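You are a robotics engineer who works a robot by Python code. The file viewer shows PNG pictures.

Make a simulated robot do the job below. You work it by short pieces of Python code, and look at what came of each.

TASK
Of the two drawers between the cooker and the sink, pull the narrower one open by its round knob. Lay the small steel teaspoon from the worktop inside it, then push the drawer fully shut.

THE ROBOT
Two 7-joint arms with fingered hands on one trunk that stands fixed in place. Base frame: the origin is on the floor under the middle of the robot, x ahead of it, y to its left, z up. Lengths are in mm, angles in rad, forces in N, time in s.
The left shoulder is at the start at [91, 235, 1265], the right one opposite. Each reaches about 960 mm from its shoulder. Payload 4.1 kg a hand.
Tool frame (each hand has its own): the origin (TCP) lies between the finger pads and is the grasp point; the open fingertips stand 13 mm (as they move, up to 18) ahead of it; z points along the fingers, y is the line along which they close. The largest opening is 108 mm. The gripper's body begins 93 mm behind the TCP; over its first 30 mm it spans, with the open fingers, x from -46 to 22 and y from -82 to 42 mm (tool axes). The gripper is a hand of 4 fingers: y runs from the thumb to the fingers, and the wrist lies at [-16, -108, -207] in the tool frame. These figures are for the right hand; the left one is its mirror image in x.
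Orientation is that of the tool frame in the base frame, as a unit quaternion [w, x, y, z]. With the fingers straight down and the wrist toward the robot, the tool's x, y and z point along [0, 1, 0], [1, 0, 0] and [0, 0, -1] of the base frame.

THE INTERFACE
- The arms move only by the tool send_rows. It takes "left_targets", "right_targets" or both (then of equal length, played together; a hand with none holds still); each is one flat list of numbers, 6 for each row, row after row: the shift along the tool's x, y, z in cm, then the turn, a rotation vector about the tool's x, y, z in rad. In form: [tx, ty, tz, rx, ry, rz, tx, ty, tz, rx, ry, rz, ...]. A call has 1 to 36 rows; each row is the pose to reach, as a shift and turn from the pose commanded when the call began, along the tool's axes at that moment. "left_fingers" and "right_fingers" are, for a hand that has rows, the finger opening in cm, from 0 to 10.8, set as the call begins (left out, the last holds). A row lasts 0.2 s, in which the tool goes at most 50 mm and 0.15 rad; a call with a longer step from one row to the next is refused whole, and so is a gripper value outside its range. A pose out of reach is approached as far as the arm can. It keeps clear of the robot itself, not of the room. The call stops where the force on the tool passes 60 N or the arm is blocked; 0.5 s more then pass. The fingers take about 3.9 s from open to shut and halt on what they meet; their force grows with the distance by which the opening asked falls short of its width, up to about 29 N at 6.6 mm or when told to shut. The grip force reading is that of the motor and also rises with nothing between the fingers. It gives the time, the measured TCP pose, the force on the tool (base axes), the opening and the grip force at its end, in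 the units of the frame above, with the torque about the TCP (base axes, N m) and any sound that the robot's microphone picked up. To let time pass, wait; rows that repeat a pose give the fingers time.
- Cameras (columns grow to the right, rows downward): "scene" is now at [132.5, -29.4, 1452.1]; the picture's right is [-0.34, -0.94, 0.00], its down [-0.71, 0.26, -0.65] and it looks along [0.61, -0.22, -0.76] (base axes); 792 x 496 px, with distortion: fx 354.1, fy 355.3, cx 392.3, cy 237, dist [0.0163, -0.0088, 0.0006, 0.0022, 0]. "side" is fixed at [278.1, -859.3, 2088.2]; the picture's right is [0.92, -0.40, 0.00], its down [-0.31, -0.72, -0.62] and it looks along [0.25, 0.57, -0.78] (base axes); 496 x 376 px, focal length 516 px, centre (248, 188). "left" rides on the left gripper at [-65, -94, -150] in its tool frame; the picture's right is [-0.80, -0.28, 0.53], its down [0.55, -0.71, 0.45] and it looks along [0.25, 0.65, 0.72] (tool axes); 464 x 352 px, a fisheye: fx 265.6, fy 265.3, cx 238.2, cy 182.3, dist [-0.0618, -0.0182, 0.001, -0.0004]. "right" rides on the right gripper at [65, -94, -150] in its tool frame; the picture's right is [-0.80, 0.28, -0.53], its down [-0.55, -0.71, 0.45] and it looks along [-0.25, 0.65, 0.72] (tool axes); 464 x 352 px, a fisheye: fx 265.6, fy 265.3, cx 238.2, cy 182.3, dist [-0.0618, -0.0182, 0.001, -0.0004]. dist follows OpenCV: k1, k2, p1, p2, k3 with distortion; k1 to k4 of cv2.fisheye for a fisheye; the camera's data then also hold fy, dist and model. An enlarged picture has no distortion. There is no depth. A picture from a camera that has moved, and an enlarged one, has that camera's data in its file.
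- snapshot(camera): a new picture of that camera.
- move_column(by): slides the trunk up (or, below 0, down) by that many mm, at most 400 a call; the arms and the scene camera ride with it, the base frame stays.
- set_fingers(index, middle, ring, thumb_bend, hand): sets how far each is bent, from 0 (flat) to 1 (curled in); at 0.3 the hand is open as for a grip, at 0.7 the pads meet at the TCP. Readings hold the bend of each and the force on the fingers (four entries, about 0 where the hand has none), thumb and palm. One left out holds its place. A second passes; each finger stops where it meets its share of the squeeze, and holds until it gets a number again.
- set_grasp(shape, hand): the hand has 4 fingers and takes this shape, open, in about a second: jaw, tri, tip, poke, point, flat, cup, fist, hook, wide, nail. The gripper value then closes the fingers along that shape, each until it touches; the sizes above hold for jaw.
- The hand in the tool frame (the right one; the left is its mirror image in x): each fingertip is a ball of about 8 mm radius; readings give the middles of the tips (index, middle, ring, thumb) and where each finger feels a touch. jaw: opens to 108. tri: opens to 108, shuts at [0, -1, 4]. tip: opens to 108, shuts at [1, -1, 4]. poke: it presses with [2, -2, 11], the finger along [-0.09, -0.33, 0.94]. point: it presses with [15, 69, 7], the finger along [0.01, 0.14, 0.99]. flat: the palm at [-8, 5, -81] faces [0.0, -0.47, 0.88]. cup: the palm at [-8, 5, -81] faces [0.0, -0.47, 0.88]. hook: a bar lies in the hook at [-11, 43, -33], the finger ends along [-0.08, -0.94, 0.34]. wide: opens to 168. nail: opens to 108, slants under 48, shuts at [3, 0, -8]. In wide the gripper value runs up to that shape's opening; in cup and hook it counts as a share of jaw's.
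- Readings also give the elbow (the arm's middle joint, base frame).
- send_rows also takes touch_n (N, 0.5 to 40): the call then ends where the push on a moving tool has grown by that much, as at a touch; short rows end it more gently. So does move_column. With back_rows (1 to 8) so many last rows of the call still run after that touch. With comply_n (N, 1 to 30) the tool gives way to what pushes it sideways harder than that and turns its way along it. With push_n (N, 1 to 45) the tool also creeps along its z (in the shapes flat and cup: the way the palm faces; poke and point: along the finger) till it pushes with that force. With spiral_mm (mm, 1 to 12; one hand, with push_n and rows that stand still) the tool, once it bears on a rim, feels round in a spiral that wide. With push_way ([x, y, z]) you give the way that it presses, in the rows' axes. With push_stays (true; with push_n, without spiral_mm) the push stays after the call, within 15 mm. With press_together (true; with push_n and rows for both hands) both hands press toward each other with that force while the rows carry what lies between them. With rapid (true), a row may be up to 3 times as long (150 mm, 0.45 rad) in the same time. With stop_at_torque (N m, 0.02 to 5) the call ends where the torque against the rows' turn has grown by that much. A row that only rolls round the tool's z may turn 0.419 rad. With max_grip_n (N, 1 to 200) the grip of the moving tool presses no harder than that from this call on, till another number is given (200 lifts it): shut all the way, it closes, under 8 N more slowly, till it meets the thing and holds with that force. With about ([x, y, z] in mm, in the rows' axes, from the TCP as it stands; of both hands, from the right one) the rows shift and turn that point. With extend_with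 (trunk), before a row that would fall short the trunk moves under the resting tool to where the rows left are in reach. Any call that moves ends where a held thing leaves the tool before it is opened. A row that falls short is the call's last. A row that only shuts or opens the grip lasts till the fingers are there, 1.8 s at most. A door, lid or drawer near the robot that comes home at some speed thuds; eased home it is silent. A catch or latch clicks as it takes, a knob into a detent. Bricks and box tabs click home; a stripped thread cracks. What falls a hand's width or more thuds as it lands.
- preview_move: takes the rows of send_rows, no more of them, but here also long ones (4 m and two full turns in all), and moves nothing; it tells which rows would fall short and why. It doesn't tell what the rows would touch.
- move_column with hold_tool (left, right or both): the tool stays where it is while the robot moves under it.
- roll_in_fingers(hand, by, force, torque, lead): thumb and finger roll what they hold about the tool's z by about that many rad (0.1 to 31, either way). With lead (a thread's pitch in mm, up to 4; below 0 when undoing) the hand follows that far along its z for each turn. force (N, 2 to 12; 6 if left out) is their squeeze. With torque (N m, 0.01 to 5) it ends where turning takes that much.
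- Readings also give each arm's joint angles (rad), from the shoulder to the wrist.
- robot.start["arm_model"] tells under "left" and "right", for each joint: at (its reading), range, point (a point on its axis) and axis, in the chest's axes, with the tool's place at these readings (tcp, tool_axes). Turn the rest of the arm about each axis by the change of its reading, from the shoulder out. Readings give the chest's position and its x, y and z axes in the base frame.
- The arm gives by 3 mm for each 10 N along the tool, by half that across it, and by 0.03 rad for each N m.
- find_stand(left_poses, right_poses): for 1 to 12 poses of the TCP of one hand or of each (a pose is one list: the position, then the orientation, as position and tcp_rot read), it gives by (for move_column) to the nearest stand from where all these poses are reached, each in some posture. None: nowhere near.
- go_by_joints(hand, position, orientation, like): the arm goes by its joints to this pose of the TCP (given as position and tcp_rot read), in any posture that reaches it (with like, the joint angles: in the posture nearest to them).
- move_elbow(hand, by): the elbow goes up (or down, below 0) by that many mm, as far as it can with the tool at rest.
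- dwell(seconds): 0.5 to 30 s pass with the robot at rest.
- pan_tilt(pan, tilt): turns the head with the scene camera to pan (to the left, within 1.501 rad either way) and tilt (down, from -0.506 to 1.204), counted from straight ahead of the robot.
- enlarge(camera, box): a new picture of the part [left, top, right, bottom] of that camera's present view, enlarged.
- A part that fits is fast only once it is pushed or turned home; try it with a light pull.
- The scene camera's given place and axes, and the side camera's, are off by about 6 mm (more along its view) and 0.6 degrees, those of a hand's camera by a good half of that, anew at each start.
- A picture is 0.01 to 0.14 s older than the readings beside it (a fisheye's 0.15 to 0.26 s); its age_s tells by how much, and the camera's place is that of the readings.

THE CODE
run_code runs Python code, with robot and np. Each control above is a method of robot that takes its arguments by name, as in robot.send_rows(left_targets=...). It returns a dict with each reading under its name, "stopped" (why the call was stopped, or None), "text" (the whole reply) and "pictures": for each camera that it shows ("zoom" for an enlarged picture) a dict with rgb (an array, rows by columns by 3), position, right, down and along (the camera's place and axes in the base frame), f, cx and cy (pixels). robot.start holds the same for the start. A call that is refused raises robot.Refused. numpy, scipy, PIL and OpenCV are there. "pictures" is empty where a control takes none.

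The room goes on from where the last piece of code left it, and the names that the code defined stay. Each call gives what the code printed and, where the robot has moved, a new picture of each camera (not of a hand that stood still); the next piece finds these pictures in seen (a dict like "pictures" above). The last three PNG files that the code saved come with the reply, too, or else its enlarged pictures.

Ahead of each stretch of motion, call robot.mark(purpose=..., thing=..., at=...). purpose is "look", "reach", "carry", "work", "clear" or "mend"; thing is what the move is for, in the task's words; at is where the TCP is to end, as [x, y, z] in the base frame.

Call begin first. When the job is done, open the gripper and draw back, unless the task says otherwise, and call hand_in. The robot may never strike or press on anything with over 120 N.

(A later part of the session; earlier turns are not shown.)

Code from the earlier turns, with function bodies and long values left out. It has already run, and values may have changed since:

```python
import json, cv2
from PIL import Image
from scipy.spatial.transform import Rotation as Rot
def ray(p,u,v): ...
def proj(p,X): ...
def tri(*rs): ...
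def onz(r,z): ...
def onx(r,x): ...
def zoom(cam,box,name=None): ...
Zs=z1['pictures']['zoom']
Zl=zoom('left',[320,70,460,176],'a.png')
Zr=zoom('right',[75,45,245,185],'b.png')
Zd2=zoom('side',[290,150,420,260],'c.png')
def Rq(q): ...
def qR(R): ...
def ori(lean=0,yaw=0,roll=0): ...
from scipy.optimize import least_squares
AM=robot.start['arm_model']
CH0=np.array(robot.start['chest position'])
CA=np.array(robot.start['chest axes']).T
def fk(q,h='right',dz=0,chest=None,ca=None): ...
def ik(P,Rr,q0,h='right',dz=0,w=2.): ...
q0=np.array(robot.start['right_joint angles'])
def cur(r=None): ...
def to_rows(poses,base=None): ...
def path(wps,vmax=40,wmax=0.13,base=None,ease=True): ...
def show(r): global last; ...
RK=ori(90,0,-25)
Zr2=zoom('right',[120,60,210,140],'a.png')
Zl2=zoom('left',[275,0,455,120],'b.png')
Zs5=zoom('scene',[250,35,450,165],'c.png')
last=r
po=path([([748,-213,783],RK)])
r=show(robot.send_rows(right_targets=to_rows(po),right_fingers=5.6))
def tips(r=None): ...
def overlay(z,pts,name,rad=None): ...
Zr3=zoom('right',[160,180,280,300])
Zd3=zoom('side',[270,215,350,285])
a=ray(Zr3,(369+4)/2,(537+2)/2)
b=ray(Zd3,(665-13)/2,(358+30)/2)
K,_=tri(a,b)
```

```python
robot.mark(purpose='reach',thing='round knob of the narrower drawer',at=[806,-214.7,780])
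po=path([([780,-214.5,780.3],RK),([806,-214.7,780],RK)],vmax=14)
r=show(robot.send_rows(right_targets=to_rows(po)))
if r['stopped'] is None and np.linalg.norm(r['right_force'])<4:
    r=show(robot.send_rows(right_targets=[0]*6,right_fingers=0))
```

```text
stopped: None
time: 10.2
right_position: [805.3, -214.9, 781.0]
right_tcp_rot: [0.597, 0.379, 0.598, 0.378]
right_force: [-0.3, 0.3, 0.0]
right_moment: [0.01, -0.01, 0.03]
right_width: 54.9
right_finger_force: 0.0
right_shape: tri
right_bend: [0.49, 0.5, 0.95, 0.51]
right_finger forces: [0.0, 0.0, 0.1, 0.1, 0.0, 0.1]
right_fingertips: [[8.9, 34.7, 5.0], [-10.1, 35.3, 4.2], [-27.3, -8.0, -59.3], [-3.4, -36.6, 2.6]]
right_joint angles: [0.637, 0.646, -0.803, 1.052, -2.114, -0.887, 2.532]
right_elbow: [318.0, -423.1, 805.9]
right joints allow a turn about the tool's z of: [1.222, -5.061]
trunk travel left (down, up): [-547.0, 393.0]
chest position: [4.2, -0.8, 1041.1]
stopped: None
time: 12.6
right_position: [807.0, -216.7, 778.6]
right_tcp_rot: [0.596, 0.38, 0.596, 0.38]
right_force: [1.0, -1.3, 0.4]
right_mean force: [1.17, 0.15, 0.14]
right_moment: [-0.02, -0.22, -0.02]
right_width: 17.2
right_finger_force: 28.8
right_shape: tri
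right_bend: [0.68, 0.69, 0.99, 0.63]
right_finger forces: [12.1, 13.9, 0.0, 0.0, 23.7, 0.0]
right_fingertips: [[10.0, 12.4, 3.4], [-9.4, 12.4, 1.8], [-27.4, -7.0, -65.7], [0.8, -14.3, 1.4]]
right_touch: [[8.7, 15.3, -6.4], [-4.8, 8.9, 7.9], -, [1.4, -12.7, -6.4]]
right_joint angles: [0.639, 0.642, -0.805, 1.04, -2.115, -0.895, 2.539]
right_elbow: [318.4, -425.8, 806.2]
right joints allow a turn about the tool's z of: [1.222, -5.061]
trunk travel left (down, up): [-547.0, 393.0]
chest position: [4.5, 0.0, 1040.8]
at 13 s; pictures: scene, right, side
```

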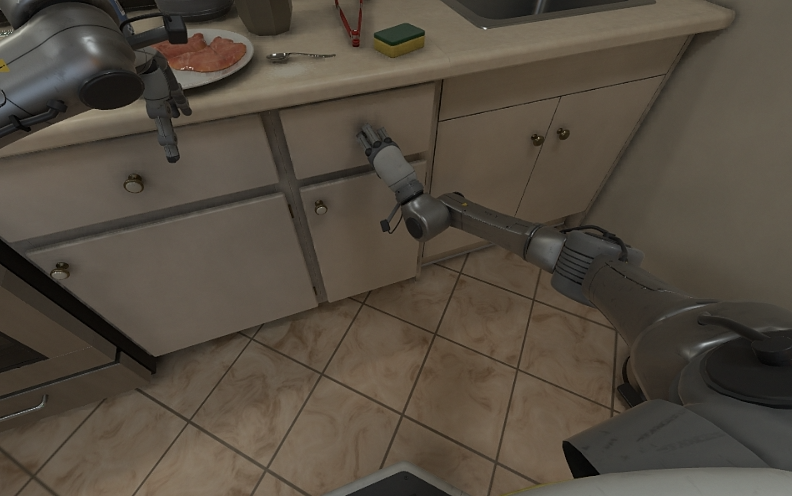

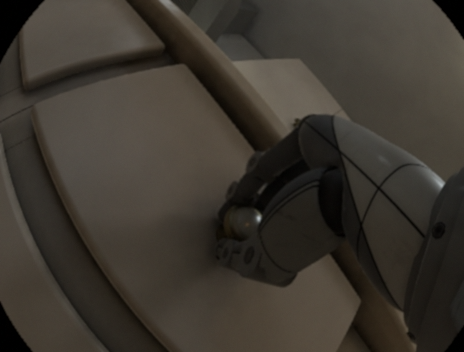

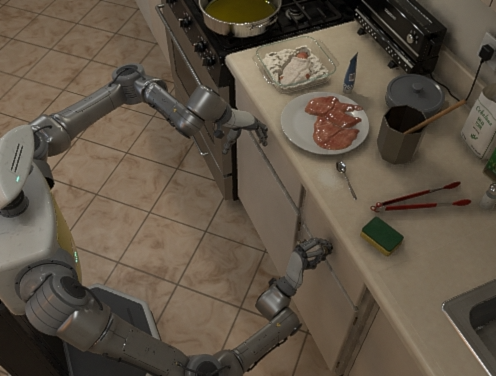

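```python
PK,RKm=cur()
robot.mark(purpose='work',thing='narrower drawer (pull open by its knob)',at=[float(PK[0]-220),float(PK[1]),float(PK[2])])
ds=[2,6,12,21,33,48,64,80,96,112,128,144,159,173,185,196,205,212,217,220]
po=[(PK+[-d,0,0],RKm) for d in ds]
r=show(robot.send_rows(right_targets=to_rows(po),comply_n=8))
```

```text
stopped: None
time: 17.1
right_position: [586.0, -216.8, 778.2]
right_tcp_rot: [0.597, 0.382, 0.595, 0.379]
right_force: [2.9, -3.6, -0.1]
right_moment: [-0.07, -0.2, -0.16]
right_width: 14.0
right_finger_force: 29.3
right_shape: tri
right_bend: [0.69, 0.71, 1.0, 0.63]
right_finger forces: [21.2, 27.8, 0.0, 0.1, 25.3, 0.0]
right_fingertips: [[11.2, 10.8, 2.9], [-11.3, 8.1, 0.3], [-27.6, -5.0, -70.7], [1.1, -12.6, 0.9]]
right_touch: [[9.7, 14.4, -3.3], [-6.5, 7.0, 2.2], -, [0.8, -11.8, -9.3]]
right_joint angles: [0.175, 0.845, -0.761, 1.737, -1.995, -0.939, 2.142]
right_elbow: [156.2, -509.3, 779.3]
right joints allow a turn about the tool's z of: [2.967, -2.618]
trunk travel left (down, up): [-547.0, 393.0]
chest position: [3.9, -2.2, 1040.7]
at 17 s; pictures: scene, right, side
```

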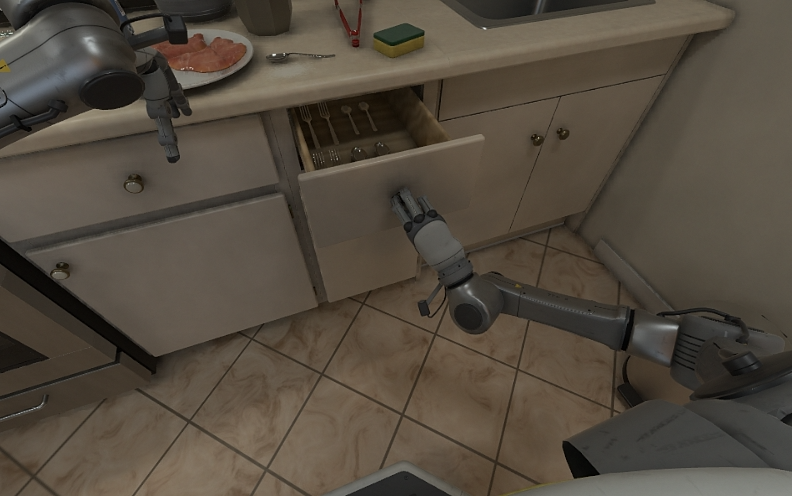

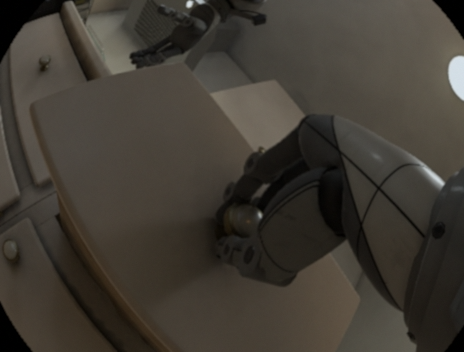

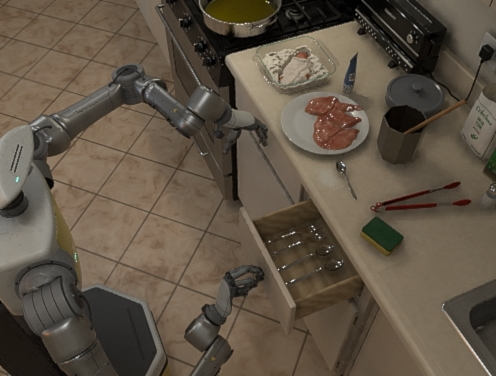

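```python
def bright(z,name,g=0.6,s=2):
    im=(255*(z['rgb']/255.)**g).astype(np.uint8)
    Image.fromarray(cv2.resize(im,None,fx=s,fy=s,interpolation=cv2.INTER_CUBIC)).save(name)
Zs6=zoom('scene',[275,70,495,200]);bright(Zs6,'a.png')
Zd6=zoom('side',[225,185,385,335]);bright(Zd6,'b.png',s=3)
```

```text
at 17 s; pictures: a.png, b.png
```

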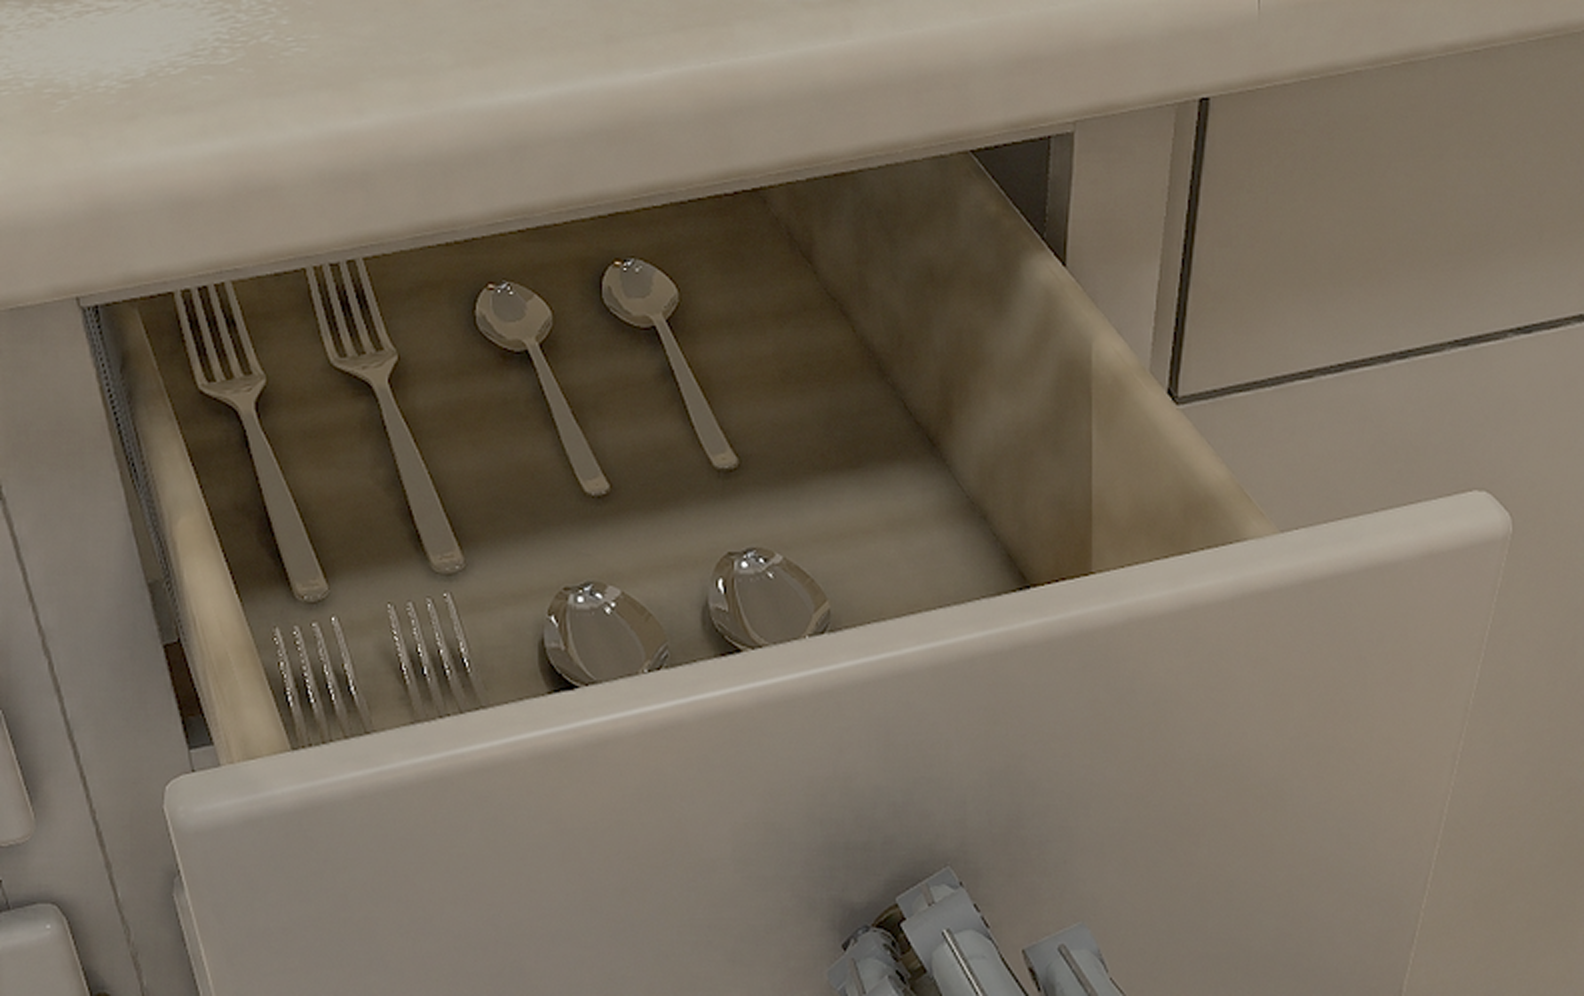

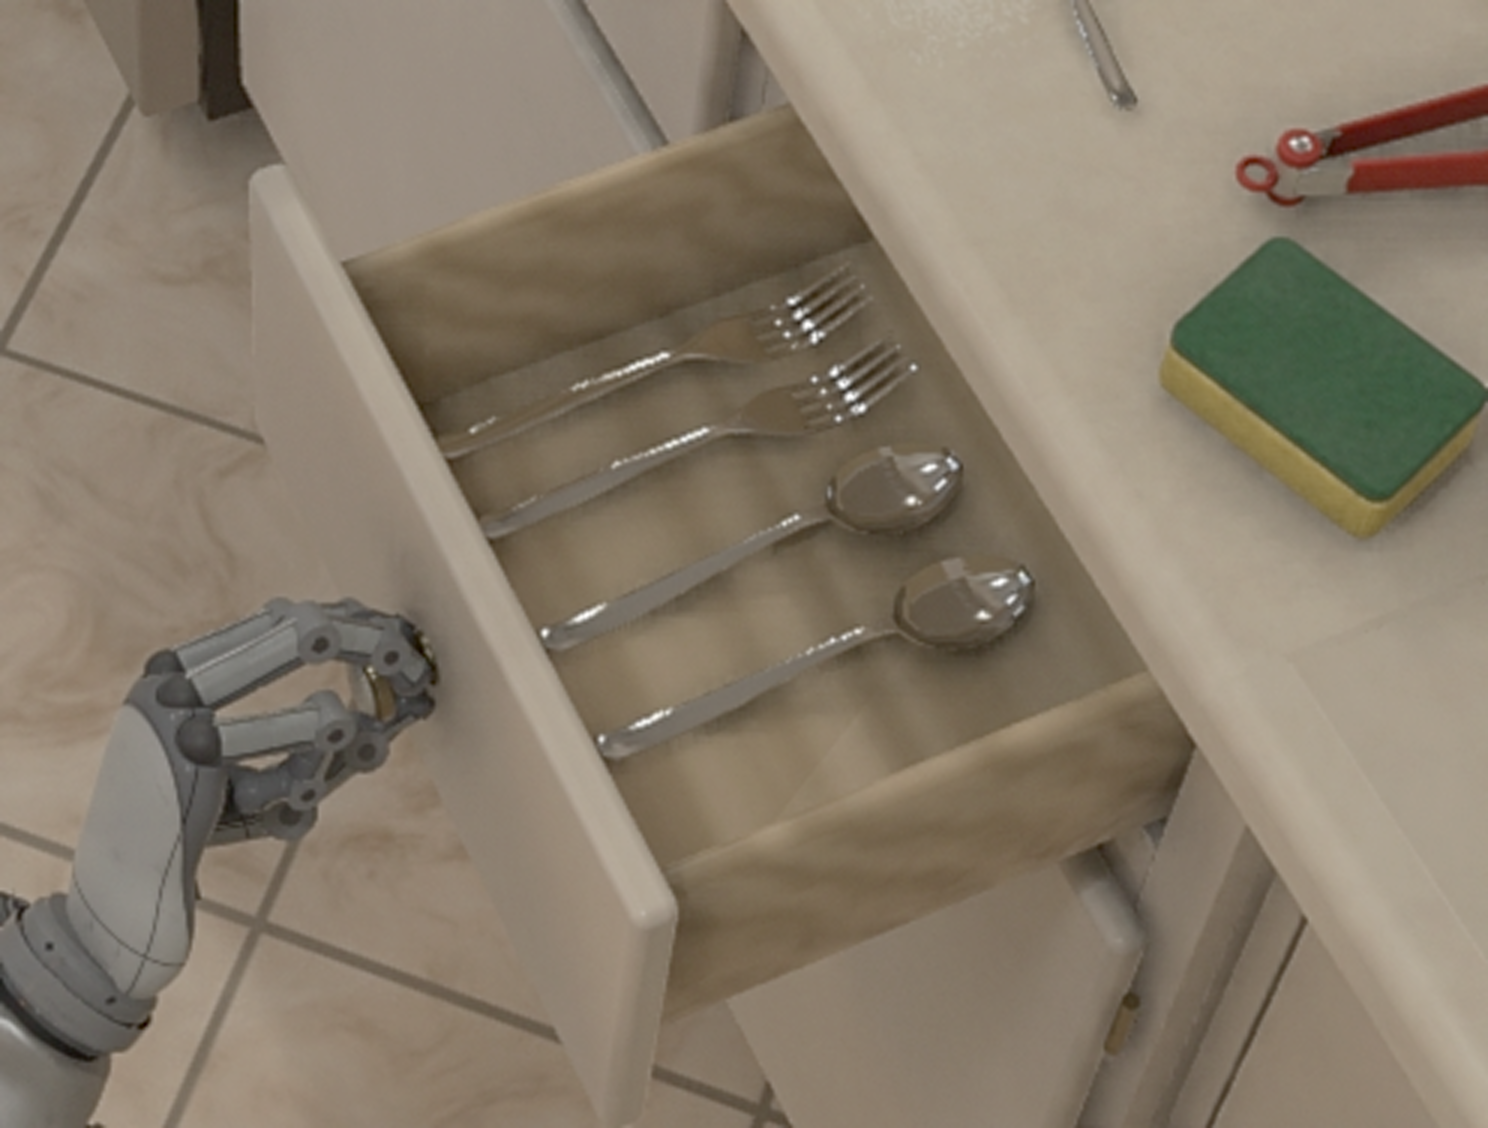

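```python
def corr_from(z,pred,obs):
    a=ray(z,*obs)[1];b=ray(z,*pred)[1]
    v=np.cross(a,b);return Rot.from_rotvec(v/np.linalg.norm(v)*np.arcsin(np.linalg.norm(v)))
Cside=corr_from(Zd3,(500/2,440/2),(513/2,410/2))
Cscene=corr_from(Zs5,tuple(proj(Zs5,[796.3,-215,780])[0]),(470,395))
def fix(z,C):
    z=dict(z)
    for k in('right','down','along'): z[k]=C.apply(z[k])
    return z
A=fix(Zs6,Cscene);B=fix(Zd6,Cside)
ra=lambda u,v:ray(A,u/2,v/2); rb=lambda u,v:ray(B,u/3,v/3)
print('spoon R tip',tri(ra(745,549),rb(1032,576)))
print('spoon L tip',tri(ra(585,583),rb(962,459)))
print('fork2 tine',tri(ra(448,592),rb(916,366)))
print('front TR',tri(ra(1492,503),rb(657,908)))
print('front TL',tri(ra(175,790),rb(266,174)))
for z in (715,725,735):
    print(z,'floor right edge',onz(ra(1030,585),z),onz(ra(770,200),z),'left edge',onz(rb(430,405),z),onz(rb(870,240),z))
for z in (820,830,840,850):
    print(z,'right wall top outer',onz(ra(1280,530),z),onz(ra(972,152),z),'inner(side)',onz(rb(668,870),z),onz(rb(1145,672),z),'left wall outer',onz(rb(345,262),z),onz(rb(790,102),z))
print('worktop edge',onz(rb(730,0),900),onz(rb(1440,1100),900))
print('big spoon R', onz(rb(600,745),730),onz(rb(975,650),735),onz(rb(890,628),738))
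print('small spoons', onz(ra(725,465),727),onz(ra(630,258),733))
A0=fix(Zs,Cscene);A5=fix(Zs5,Cscene);B2=fix(Zd2,Cside)
print('handle end',tri(ray(A0,376,130),ray(A5,340,76),ray(B2,253,170)))
print('bowl tip',tri(ray(A0,140,148),ray(A5,72,83),ray(B2,189,40)))
print('neck',tri(ray(A0,218,135),ray(A5,158,72),ray(B2,212,80)))
```

```text
spoon R tip (array([ 847.297, -251.872,  728.536]), [0.5, 0.5])
spoon L tip (array([ 847.297, -194.067,  729.311]), [1.4, 1.4])
fork2 tine (array([ 850.5  , -148.592,  733.969]), [0.5, 0.5])
front TR (array([ 607.634, -376.678,  868.223]), [1.1, 1.1])
front TL (array([605.84 , -41.216, 869.452]), [0.7, 0.7])
715 floor right edge [ 811.489 -344.065  715.   ] [1096.611 -346.209  715.   ] left edge [663.637 -74.939 715.   ] [871.789 -73.596 715.   ]
725 floor right edge [ 798.606 -338.097  725.   ] [1078.32  -340.199  725.   ] left edge [660.829 -80.651 725.   ] [867.466 -79.318 725.   ]
735 floor right edge [ 785.723 -332.128  735.   ] [1060.029 -334.19   735.   ] left edge [658.022 -86.363 735.   ] [863.142 -85.04  735.   ]
820 right wall top outer [ 676.167 -358.363  820.   ] [ 912.132 -358.49   820.   ] inner(side) [ 631.658 -345.303  820.   ] [ 827.291 -343.882  820.   ] left wall outer [630.727 -60.782 820.   ] [829.013 -60.181 820.   ]
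830 right wall top outer [ 663.286 -350.571  830.   ] [ 893.662 -350.695  830.   ] inner(side) [ 628.87  -349.356  830.   ] [ 822.961 -347.946  830.   ] left wall outer [627.946 -67.078 830.   ] [824.669 -66.483 830.   ]
840 right wall top outer [ 650.404 -342.78   840.   ] [ 875.191 -342.901  840.   ] inner(side) [ 626.082 -353.409  840.   ] [ 818.63 -352.01  840.  ] left wall outer [625.166 -73.375 840.   ] [820.325 -72.784 840.   ]
850 right wall top outer [ 637.522 -334.988  850.   ] [ 856.72  -335.106  850.   ] inner(side) [ 623.294 -357.462  850.   ] [ 814.3   -356.075  850.   ] left wall outer [622.385 -79.671 850.   ] [815.981 -79.085 850.   ]
worktop edge [795.852 -57.084 900.   ] [ 799.962 -546.518  900.   ]
big spoon R [ 655.994 -251.271  730.   ] [ 807.837 -274.52   735.   ] [ 780.761 -254.026  738.   ]
small spoons [ 899.875 -262.267  727.   ] [1039.34  -269.432  733.   ]
handle end (array([ 898.372, -180.44 ,  925.034]), [0.3, 0.3, 0.0])
bowl tip (array([914.876, -41.945, 934.368]), [0.5, 0.3, 0.4])
neck (array([911.629, -87.559, 934.281]), [0.6, 1.2, 1.6])
at 17 s; pictures: none, as the robot has not moved
```

```python
def fkfull(q,dz=-208.5):
    m=AM['right'];R=np.eye(3);t=np.zeros(3);pts=[];ax=[]
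    for i in range(7):
        p=np.array(m['point'][i]);a=np.array(m['axis'][i]);pts.append(R@p+t);ax.append(R@a)
        Ri=Rot.from_rotvec(a/np.linalg.norm(a)*(q[i]-m['at'][i])).as_matrix()
        t=t+R@(p-Ri@p);R=R@Ri
    return np.array(pts)@CA.T+CH0+[0,0,dz],np.array(ax)@CA.T
def swivel(q):
    p,_=fkfull(q);u=p[5]-p[1];u/=np.linalg.norm(u);e=p[3]-p[1];e-=u*(e@u)
    d=np.array([0,0,-1.]);d-=u*(d@u);d/=np.linalg.norm(d);o=np.cross(d,u)
    return np.degrees(np.arctan2(e@o,e@d))
for q in (q0,[0.504,0.698,-0.763,1.279,-2.072,-0.86,2.402],[0.637,0.646,-0.803,1.052,-2.114,-0.887,2.532],last['right_joint angles']): print(swivel(q))
def iks(P,Rr,sw,seed,dz=-208.5):
    rg=np.array(AM['right']['range']);seed=np.clip(seed,rg[:,0]+.03,rg[:,1]-.03)
    def f(q):
        p,R,_=fk(q,'right',dz)
        return np.r_[p-P,300*(Rot.from_matrix(R)*Rr.inv()).as_rotvec(),(swivel(q)-sw)*.3]
    s=least_squares(f,seed,bounds=(rg[:,0]+.02,rg[:,1]-.02));return s.x,np.linalg.norm(s.fun[:6])
qs=np.array([1.45,0.41,-0.99,0.9,0.76,-1.23,0.91])
for nm,P,R in (('spoon',[907,-110,926],ori(0,-7)),('spoon4',[907,-110,926],ori(4,-7)),('B',[650,-292,726],ori(3,-90)),('B80',[650,-292,726],ori(3,-80)),('A',[680,-292,726],ori(-20,90))):
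    for sw in (40,60,80,100,120):
        q,e=iks(np.array(P),R,sw,qs);p,a=fkfull(q)
        print(nm,sw,round(swivel(q)),q,round(e,1),'elbow',p[3].round(),'fore end',(p[5]-65*a[5]).round(),'wrist',p[5].round())
p,a=fkfull(last['right_joint angles'])
z=zoom('scene',[380,170,700,370]);overlay(fix(z,Cscene),[p[3],p[4],p[5],p[6],p[5]-65*a[5],seen['right']['position']],'a.png',40)
```

```text
73.72067518303163
69.19705082101254
71.83666942348913
71.62028440537536
spoon 40 40 [ 1.545  0.282 -0.892  0.56   0.83  -1.232  0.692] 0.0 elbow [ 474. -200. 1062.] fore end [ 771.  -59. 1108.] wrist [ 798. -113. 1133.]
spoon 60 60 [ 1.578  0.333 -1.101  0.609  1.012 -1.191  0.756] 0.0 elbow [ 475. -214. 1074.] fore end [ 768.  -62. 1106.] wrist [ 798. -113. 1133.]
spoon 80 80 [ 1.627  0.374 -1.318  0.647  1.199 -1.13   0.81 ] 0.0 elbow [ 475. -222. 1091.] fore end [ 766.  -64. 1105.] wrist [ 798. -113. 1133.]
spoon 100 100 [ 1.69   0.395 -1.54   0.669  1.394 -1.054  0.846] 0.0 elbow [ 473. -223. 1110.] fore end [ 764.  -65. 1104.] wrist [ 798. -113. 1133.]
spoon 120 120 [ 1.756  0.392 -1.76   0.675  1.597 -0.973  0.857] 0.0 elbow [ 470. -217. 1129.] fore end [ 764.  -66. 1103.] wrist [ 798. -113. 1133.]
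spoon4 40 40 [ 1.449  0.301 -0.753  0.732  0.624 -1.273  0.741] 0.0 elbow [ 474. -221. 1030.] fore end [ 756.  -60. 1096.] wrist [ 784. -111. 1125.]
spoon4 60 60 [ 1.5    0.383 -1.015  0.786  0.843 -1.214  0.845] 0.0 elbow [ 475. -242. 1052.] fore end [ 752.  -64. 1093.] wrist [ 784. -111. 1125.]
spoon4 80 80 [ 1.576  0.445 -1.28   0.828  1.054 -1.127  0.935] 0.0 elbow [ 475. -254. 1080.] fore end [ 749.  -68. 1091.] wrist [ 784. -111. 1125.]
spoon4 100 100 [ 1.671  0.476 -1.549  0.856  1.263 -1.018  1.002] 0.0 elbow [ 472. -256. 1112.] fore end [ 747.  -71. 1089.] wrist [ 784. -111. 1125.]
spoon4 120 120 [ 1.771  0.472 -1.816  0.869  1.479 -0.897  1.039] 0.0 elbow [ 467. -246. 1142.] fore end [ 746.  -73. 1088.] wrist [ 784. -111. 1125.]
B 40 90 [ 1.185  0.827 -1.358  1.723  1.07  -1.987  2.679] 1.4 elbow [ 413. -431.  985.] fore end [ 576. -152.  908.] wrist [ 634. -174.  927.]
B 60 90 [ 1.188  0.827 -1.362  1.723  1.073 -1.987  2.68 ] 0.8 elbow [ 414. -431.  985.] fore end [ 576. -152.  908.] wrist [ 634. -174.  927.]
B 80 90 [ 1.19   0.827 -1.365  1.723  1.075 -1.987  2.682] 0.3 elbow [ 414. -430.  986.] fore end [ 575. -151.  909.] wrist [ 634. -173.  927.]
B 100 100 [ 1.312  0.849 -1.537  1.734  1.184 -1.875  2.741] 0.0 elbow [ 423. -426. 1025.] fore end [ 574. -154.  911.] wrist [ 634. -173.  927.]
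B 120 120 [ 1.567  0.827 -1.901  1.744  1.377 -1.621  2.817] 0.0 elbow [ 437. -396. 1100.] fore end [ 572. -157.  914.] wrist [ 634. -173.  927.]
B80 40 85 [ 1.1    0.843 -1.277  1.788  0.906 -1.987  2.501] 1.4 elbow [ 399. -444.  962.] fore end [ 557. -159.  902.] wrist [ 613. -179.  927.]
B80 60 85 [ 1.103  0.843 -1.281  1.788  0.91  -1.987  2.504] 0.8 elbow [ 400. -444.  963.] fore end [ 557. -158.  902.] wrist [ 613. -178.  927.]
B80 80 85 [ 1.106  0.844 -1.285  1.789  0.913 -1.987  2.507] 0.2 elbow [ 400. -444.  964.] fore end [ 557. -158.  902.] wrist [ 613. -178.  927.]
B80 100 100 [ 1.3    0.889 -1.554  1.811  1.078 -1.822  2.622] 0.0 elbow [ 414. -440. 1026.] fore end [ 553. -163.  906.] wrist [ 613. -178.  927.]
B80 120 120 [ 1.573  0.865 -1.931  1.823  1.26  -1.567  2.728] 0.0 elbow [ 431. -408. 1105.] fore end [ 551. -168.  910.] wrist [ 613. -178.  927.]
A 40 40 [ 0.823  0.59  -0.365  1.435  1.123 -1.836 -0.975] 0.0 elbow [ 377. -400.  857.] fore end [ 660. -271.  973.] wrist [ 696. -323.  958.]
A 60 60 [ 0.904  0.764 -0.639  1.457  1.354 -1.632 -0.9  ] 0.0 elbow [ 378. -443.  907.] fore end [ 656. -274.  972.] wrist [ 696. -323.  958.]
A 80 80 [ 1.053  0.903 -0.961  1.469  1.568 -1.411 -0.874] 0.0 elbow [ 384. -467.  968.] fore end [ 654. -275.  972.] wrist [ 696. -323.  958.]
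A 100 100 [ 1.265  0.981 -1.335  1.469  1.788 -1.187 -0.9  ] 0.0 elbow [ 395. -469. 1036.] fore end [ 656. -274.  972.] wrist [ 696. -323.  958.]
A 120 120 [ 1.503  0.975 -1.727  1.449  2.042 -0.982 -0.989] 0.0 elbow [ 409. -447. 1099.] fore end [ 660. -271.  973.] wrist [ 696. -323.  958.]
at 17 s; pictures: a.png
```

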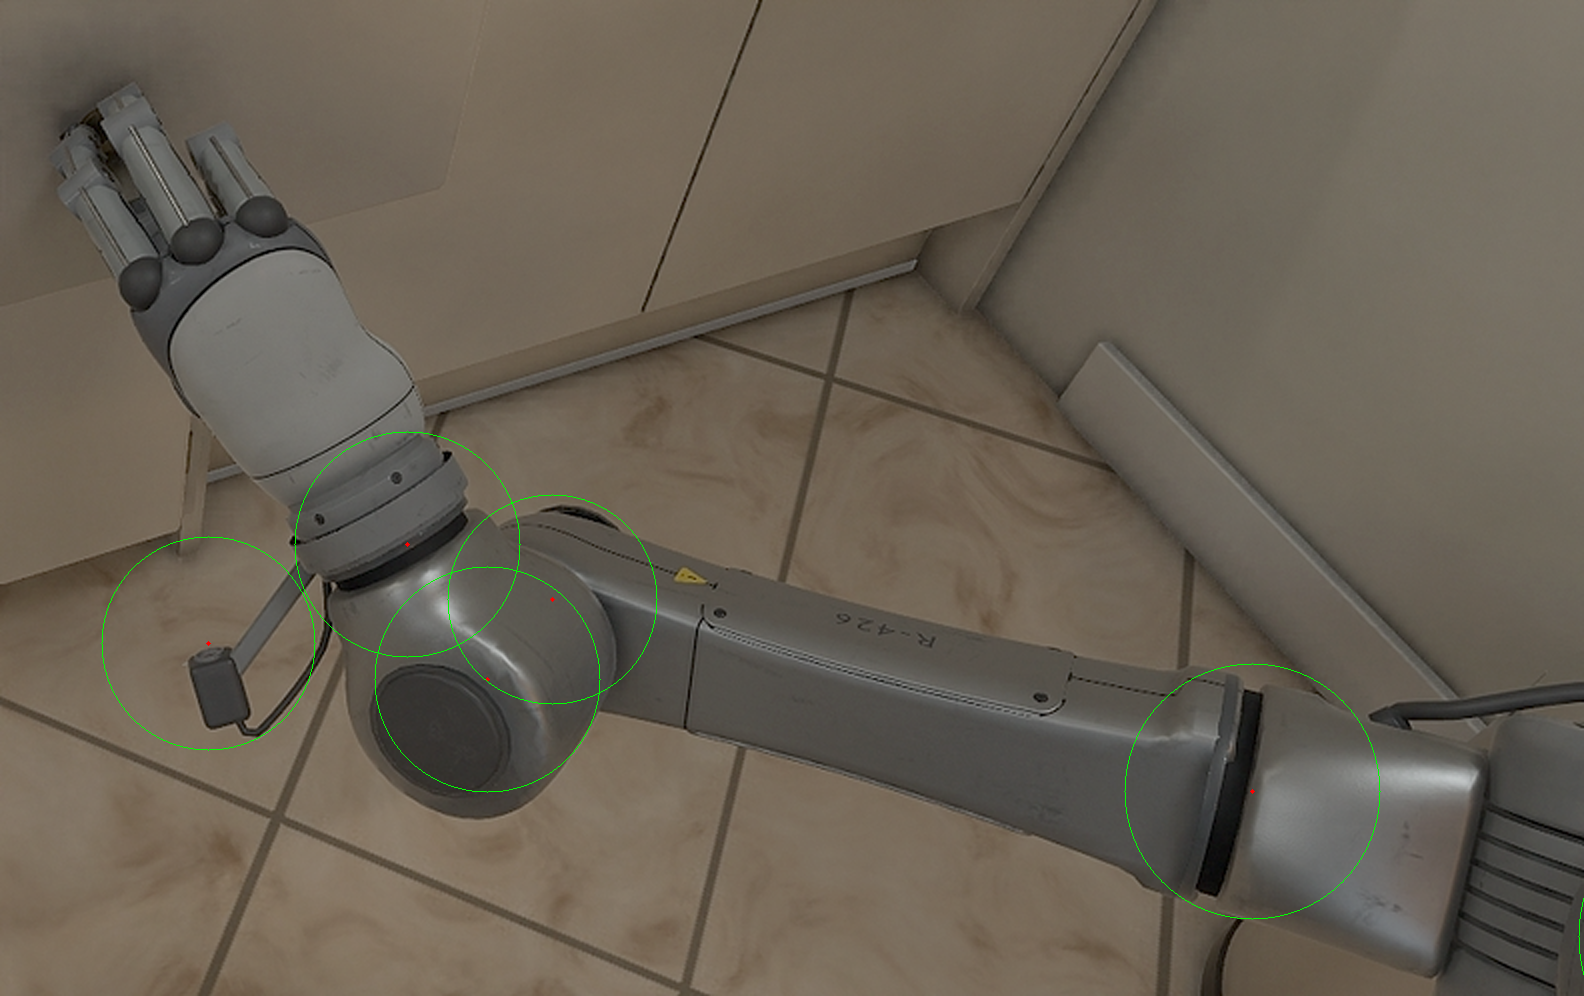

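```python
P,R=cur()
robot.mark(purpose='work',thing='narrower drawer (pull open by its knob)',at=[float(P[0]-60),float(P[1]),float(P[2])])
po=[(P+[-d,0,0],R) for d in [3,8,13,18,23,28,33,38,43,48,53,57,60]]
r=show(robot.send_rows(right_targets=to_rows(po),comply_n=8,touch_n=28))
```

```text
stopped: None
time: 20.2
right_position: [526.7, -218.2, 779.4]
right_tcp_rot: [0.598, 0.382, 0.594, 0.379]
right_force: [3.0, -4.6, -0.3]
right_moment: [-0.03, -0.17, -0.14]
right_width: 14.0
right_finger_force: 28.9
right_shape: tri
right_bend: [0.69, 0.71, 1.0, 0.63]
right_finger forces: [21.3, 29.3, 0.0, 0.1, 24.9, 0.1]
right_fingertips: [[11.2, 10.8, 2.9], [-11.3, 8.1, 0.3], [-27.6, -5.0, -70.7], [1.1, -12.6, 0.9]]
right_touch: [[9.4, 14.6, -2.5], [-6.6, 7.5, 2.6], -, [0.6, -12.6, -9.1]]
right_joint angles: [0.059, 0.888, -0.773, 1.862, -2.012, -0.988, 2.08]
right_elbow: [111.8, -523.9, 784.1]
right joints allow a turn about the tool's z of: [2.967, -1.047]
trunk travel left (down, up): [-547.0, 393.0]
chest position: [3.4, -2.4, 1040.7]
at 20 s; pictures: scene, right, side
```

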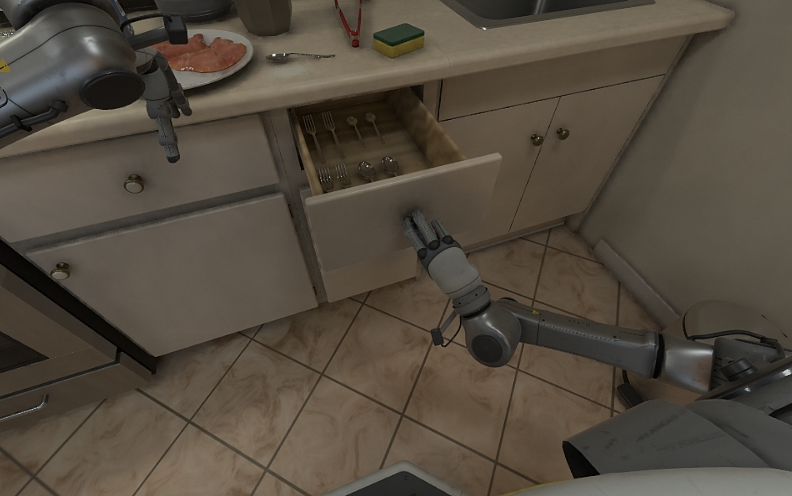

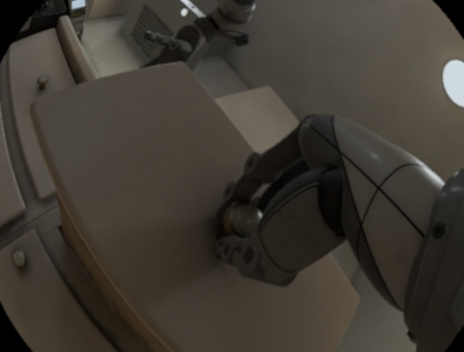

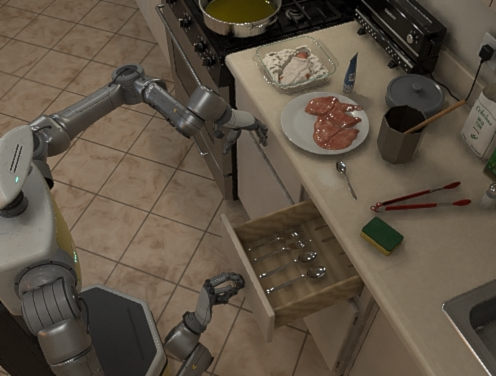

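```python
POPEN,R=cur()
back=[(POPEN,R)]*5+[(POPEN+[-d,0,dz],R) for d,dz in [(3,0),(11,0),(22,0),(34,1),(43,4),(47,8)]]
print(robot.preview_move(right_targets=to_rows(back))['text'])
robot.mark(purpose='clear',thing='round knob of the narrower drawer',at=[float(x) for x in back[-1][0]])
r=show(robot.send_rows(right_targets=to_rows(back),right_fingers=5.4))
if r['stopped'] is None:
    robot.mark(purpose='reach',thing='small steel teaspoon',at=[908,-108,926])
    r=show(robot.set_grasp(shape='nail',hand='right'))
def boxd(X,lo,hi): return np.linalg.norm(np.maximum(np.maximum(np.array(lo)-X,X-np.array(hi)),0),axis=-1)
def simulate(po,sw=72):
    q=np.array(last['right_joint angles'])
    for P,R in po:
        q,e=iks(np.array(P),R,sw,q);p,a=fkfull(q)
        arm=np.r_[np.linspace(p[3],p[5]-65*a[5],10),[p[5],p[6]]]
        hand=P+R.apply([[0,60,4],[0,-60,2],[0,0,4],[65,-94,-150],[0,-60,-70],[-15,-50,-120]])
        D=lambda X:min(boxd(X,[516,-378,690],[800,-40,869]).min(),boxd(X,[795,-900,880],[1400,900,922]).min())
        print(np.round(P),q.round(2),round(e,1),'arm',round(D(arm)),'hand',round(D(hand)))
RS=ori(3,-7.5)
po=path([([478,-218,900],ori(62,0,-17)),([580,-195,985],ori(30,0,-6)),([780,-140,1005],ori(8,-6)),([900,-108,968],RS)],vmax=42,wmax=.13)
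print(len(po));simulate(po)
print(robot.preview_move(right_targets=to_rows(po))['text'])
```

```text
every row is in reach
right fingertips at the last pose, as now bent (base frame): [[481.0, -201.0, 793.0], [478.0, -222.0, 800.0], [407.0, -242.0, 795.0], [479.0, -220.0, 776.0]]
stopped: None
time: 25.2
right_position: [477.3, -214.3, 789.2]
right_tcp_rot: [0.595, 0.382, 0.595, 0.381]
right_force: [1.0, -0.4, 0.4]
right_moment: [-0.01, 0.02, 0.0]
right_width: 54.5
right_finger_force: 0.1
right_shape: tri
right_bend: [0.5, 0.5, 0.95, 0.51]
right_finger forces: [0.1, 0.0, 0.1, 0.0, 0.1, 0.0]
right_fingertips: [[9.5, 34.5, 3.5], [-8.4, 35.4, 4.6], [-27.3, -7.1, -60.4], [-2.5, -36.5, 2.9]]
right_joint angles: [-0.031, 0.93, -0.784, 1.977, -2.023, -1.016, 2.03]
right_elbow: [81.7, -533.7, 795.7]
right joints allow a turn about the tool's z of: [2.967, -1.047]
trunk travel left (down, up): [-547.0, 393.0]
chest position: [3.2, 0.0, 1039.3]
stopped: None
time: 26.1
right_position: [477.3, -214.3, 789.3]
right_tcp_rot: [0.594, 0.382, 0.596, 0.382]
right_force: [-0.5, -0.2, -0.8]
right_moment: [0.02, 0.01, 0.0]
right_width: 100.3
right_finger_force: 0.2
right_shape: nail
right_bend: [0.31, 0.92, 0.95, 0.31]
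right_finger forces: [0.0, 0.0, 0.0, 0.0, 0.1, 0.1]
right_fingertips: [[-0.2, 60.8, 2.3], [-10.5, -4.3, -49.1], [-27.3, -7.1, -60.4], [-6.0, -61.0, 0.8]]
right_joint angles: [-0.031, 0.93, -0.784, 1.977, -2.023, -1.018, 2.03]
right_elbow: [81.7, -533.7, 795.7]
trunk travel left (down, up): [-547.0, 393.0]
chest position: [3.2, 0.0, 1039.3]
18
[ 477. -215.  798.] [-0.08  0.9  -0.71  2.01 -2.01 -0.93  2.03] 0.0 arm 204 hand 33
[ 477. -216.  819.] [-0.08  0.94 -0.71  2.12 -1.84 -0.87  1.92] 0.0 arm 208 hand 28
[ 477. -218.  850.] [-0.06  0.99 -0.73  2.28 -1.53 -0.85  1.69] 0.0 arm 213 hand 35
[ 478. -218.  879.] [ 0.01  1.04 -0.77  2.43 -1.2  -0.91  1.45] 0.0 arm 215 hand 36
[ 478. -218.  904.] [ 0.08  1.09 -0.78  2.49 -0.99 -0.97  1.39] 21.7 arm 205 hand 48
[ 490. -216.  928.] [ 0.31  1.22 -0.92  2.49 -0.81 -1.07  1.5 ] 50.9 arm 180 hand 61
[ 513. -210.  952.] [ 1.9   1.4  -2.55  2.49 -0.62 -1.26  2.26] 53.9 arm 178 hand 58
[ 543. -204.  971.] [ 2.13  1.36 -2.55  2.49 -0.24 -1.1   2.24] 40.7 arm 201 hand 66
[ 575. -196.  984.] [ 2.3   1.29 -2.55  2.49  0.1  -1.02  2.21] 11.6 arm 230 hand 82
[ 608. -188.  991.] [ 1.04  1.09 -0.82  2.45  0.51 -1.59  1.31] 0.0 arm 224 hand 93
[ 649. -177.  996.] [ 1.14  1.02 -0.85  2.28  0.62 -1.59  1.29] 0.0 arm 214 hand 104
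[ 694. -164. 1001.] [ 1.24  0.95 -0.89  2.09  0.71 -1.58  1.26] 0.0 arm 209 hand 102
[ 740. -151. 1004.] [ 1.33  0.86 -0.93  1.86  0.78 -1.56  1.22] 0.0 arm 208 hand 91
[ 783. -139. 1005.] [ 1.42  0.76 -0.97  1.62  0.85 -1.53  1.15] 0.0 arm 211 hand 80
[ 824. -128.  999.] [ 1.47  0.67 -1.02  1.39  0.88 -1.46  1.08] 0.0 arm 215 hand 73
[ 865. -117.  984.] [ 1.53  0.56 -1.07  1.13  0.92 -1.36  0.99] 0.0 arm 219 hand 55
[ 890. -111.  973.] [ 1.58  0.47 -1.12  0.9   0.98 -1.27  0.91] 0.0 arm 209 hand 45
[ 900. -108.  968.] [ 1.61  0.43 -1.16  0.8   1.02 -1.23  0.87] 0.0 arm 205 hand 41
right hand would fall short: row 5, 6, 7, 8, 9, 10, 11, 12, 13, 14 (row 5: joint 4 at its end (1 is at the shoulder); short by 12.0 mm and 0.07 rad; another posture of the arm reaches the last pose; with extend_with the robot looks for a place from which the rows are in reach)
right fingertips at the last pose, as now bent (base frame): [[961.0, -118.0, 968.0], [892.0, -119.0, 1018.0], [887.0, -135.0, 1027.0], [839.0, -109.0, 962.0]]
at 27 s; pictures: scene, right, side
```

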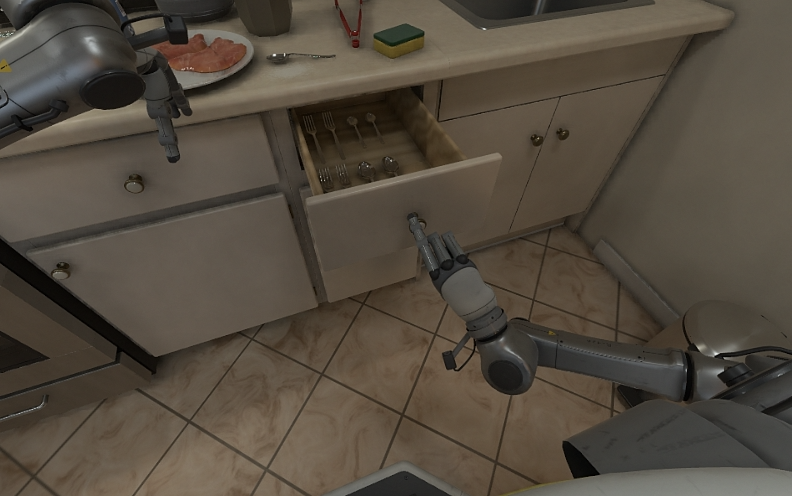

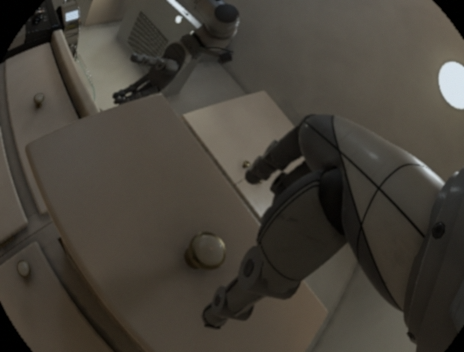

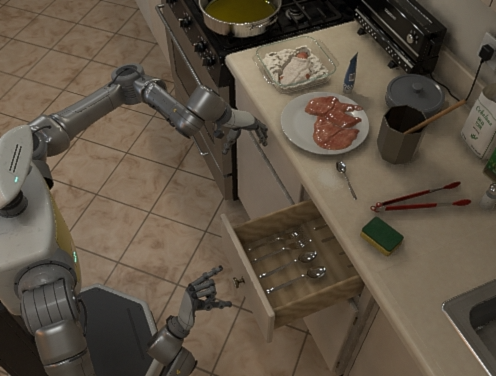

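```python
po=path([([492,-216,915],ori(82,0,-22)),([585,-205,985],ori(60,0,-15)),([760,-150,1010],ori(22,-5,-3)),([900,-108,968],RS)],vmax=42,wmax=.13)
print(len(po));simulate(po)
print(robot.preview_move(right_targets=to_rows(po))['text'])
```

```text
17
[ 477. -215.  802.] [-0.07  0.9  -0.7   2.01 -2.03 -0.93  2.04] 0.0 arm 202 hand 34
[ 479. -215.  834.] [-0.07  0.94 -0.68  2.11 -1.91 -0.88  1.95] 0.0 arm 203 hand 33
[ 484. -216.  878.] [-0.03  0.99 -0.67  2.23 -1.69 -0.84  1.79] 0.0 arm 200 hand 29
[ 492. -216.  914.] [ 0.03  1.03 -0.68  2.33 -1.47 -0.85  1.63] 0.0 arm 195 hand 30
[ 512. -214.  944.] [ 0.19  1.07 -0.76  2.44 -1.11 -0.95  1.41] 0.0 arm 187 hand 26
[ 548. -210.  969.] [ 0.4   1.11 -0.82  2.48 -0.77 -1.08  1.3 ] 0.0 arm 177 hand 47
[ 584. -205.  985.] [ 0.59  1.12 -0.85  2.47 -0.47 -1.16  1.27] 0.0 arm 169 hand 64
[ 616. -198.  993.] [ 0.76  1.1  -0.88  2.43 -0.23 -1.27  1.26] 0.0 arm 165 hand 76
[ 647. -189.  999.] [ 0.91  1.06 -0.91  2.36 -0.01 -1.36  1.26] 0.0 arm 169 hand 86
[ 679. -178. 1004.] [ 1.04  1.01 -0.92  2.26  0.19 -1.41  1.26] 0.0 arm 180 hand 97
[ 712. -166. 1008.] [ 1.15  0.96 -0.94  2.12  0.37 -1.45  1.25] 0.0 arm 186 hand 106
[ 746. -154. 1010.] [ 1.26  0.89 -0.95  1.95  0.53 -1.46  1.23] 0.0 arm 192 hand 96
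[ 783. -143. 1008.] [ 1.34  0.81 -0.98  1.75  0.65 -1.45  1.19] 0.0 arm 198 hand 83
[ 822. -131.  999.] [ 1.42  0.72 -1.02  1.52  0.75 -1.41  1.12] 0.0 arm 202 hand 69
[ 863. -119.  984.] [ 1.5   0.59 -1.06  1.21  0.86 -1.34  1.03] 0.0 arm 211 hand 52
[ 890. -111.  972.] [ 1.57  0.48 -1.12  0.94  0.95 -1.27  0.93] 0.0 arm 207 hand 44
[ 900. -108.  968.] [ 1.61  0.43 -1.16  0.8   1.02 -1.23  0.87] 0.0 arm 205 hand 41
every row is in reach
right fingertips at the last pose, as now bent (base frame): [[961.0, -118.0, 968.0], [892.0, -119.0, 1018.0], [887.0, -135.0, 1027.0], [839.0, -109.0, 962.0]]
at 30 s; pictures: scene, side
```

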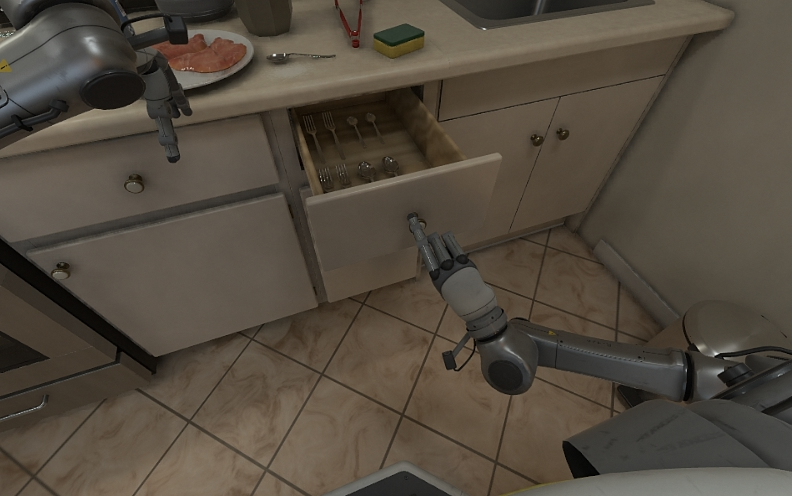

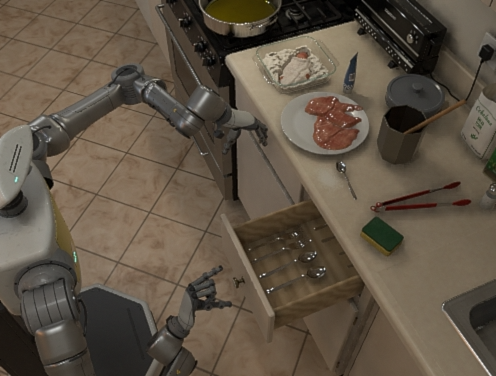

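```python
po=path([([492,-216,915],ori(82,0,-22)),([585,-205,985],ori(60,0,-15)),([760,-150,1010],ori(22,-5,-3)),([903,-108,962],RS)],vmax=38,wmax=.11)
robot.mark(purpose='reach',thing='small steel teaspoon',at=[908,-108,926])
r=show(robot.send_rows(right_targets=to_rows(po),right_fingers=2.0))
```

```text
stopped: None
time: 35.5
right_position: [903.1, -112.5, 960.2]
right_tcp_rot: [0.023, 0.754, 0.657, 0.015]
right_force: [-0.1, -0.3, 0.4]
right_moment: [0.02, 0.02, -0.03]
right_width: 19.9
right_finger_force: 0.0
right_shape: nail
right_bend: [0.71, 0.93, 0.95, 0.3]
right_finger forces: [0.1, 0.0, 0.1, 0.0, 0.0, 0.1]
right_fingertips: [[2.4, 19.1, -6.5], [-9.4, -4.0, -51.0], [-26.9, -8.5, -58.9], [0.7, -17.3, -8.5]]
right_joint angles: [1.504, 0.337, -0.785, 0.766, 0.684, -1.347, 0.759]
right_elbow: [476.1, -226.6, 1054.4]
right joints allow a turn about the tool's z of: [0.349, -0.698]
trunk travel left (down, up): [-547.0, 393.0]
chest position: [5.7, -0.1, 1038.6]
at 36 s; pictures: scene, right, side
```

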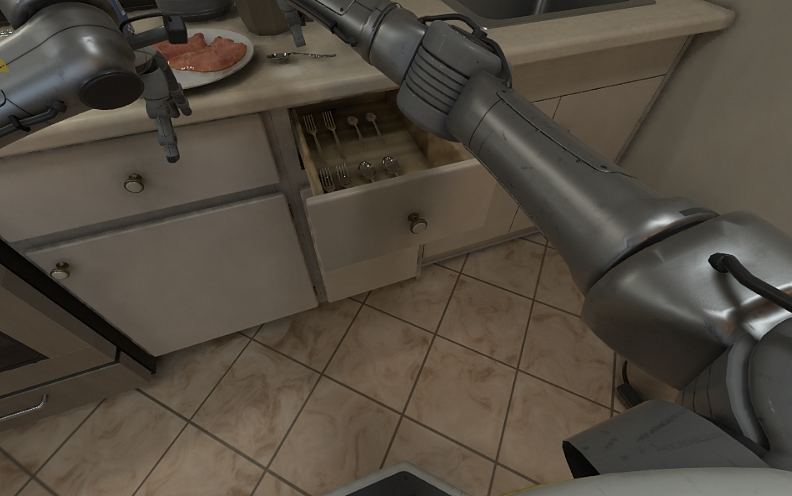

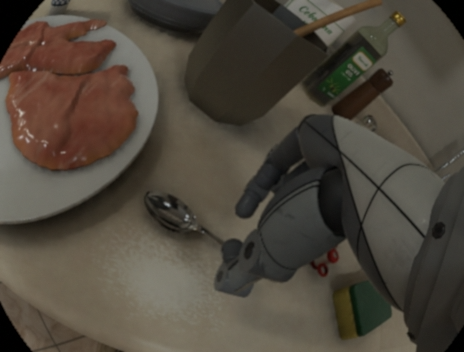

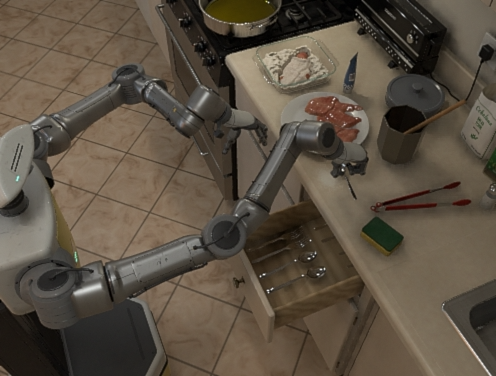

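```python
SP=[[898.4,-180.4,925],[914.9,-42,934.4],[911.6,-87.6,934.3]]
T=tips();print(T)
Zr4=zoom('right',[135,165,285,300]);overlay(Zr4,[T[0],T[3]]+SP,'a.png',8)
Zs7=fix(zoom('scene',[260,5,345,70]),Cscene);overlay(Zs7,[T[0],T[3]]+SP,'b.png',8)
Zl4=zoom('left',[275,0,375,50]);overlay(Zl4,[T[0],T[3]]+SP,'c.png',8)
```

```text
[[ 921.979 -112.631  967.71 ]
 [ 895.163 -120.502 1010.977]
 [ 887.896 -137.105 1018.754]
 [ 885.635 -109.319  967.742]]
at 36 s; pictures: a.png, b.png, c.png
```

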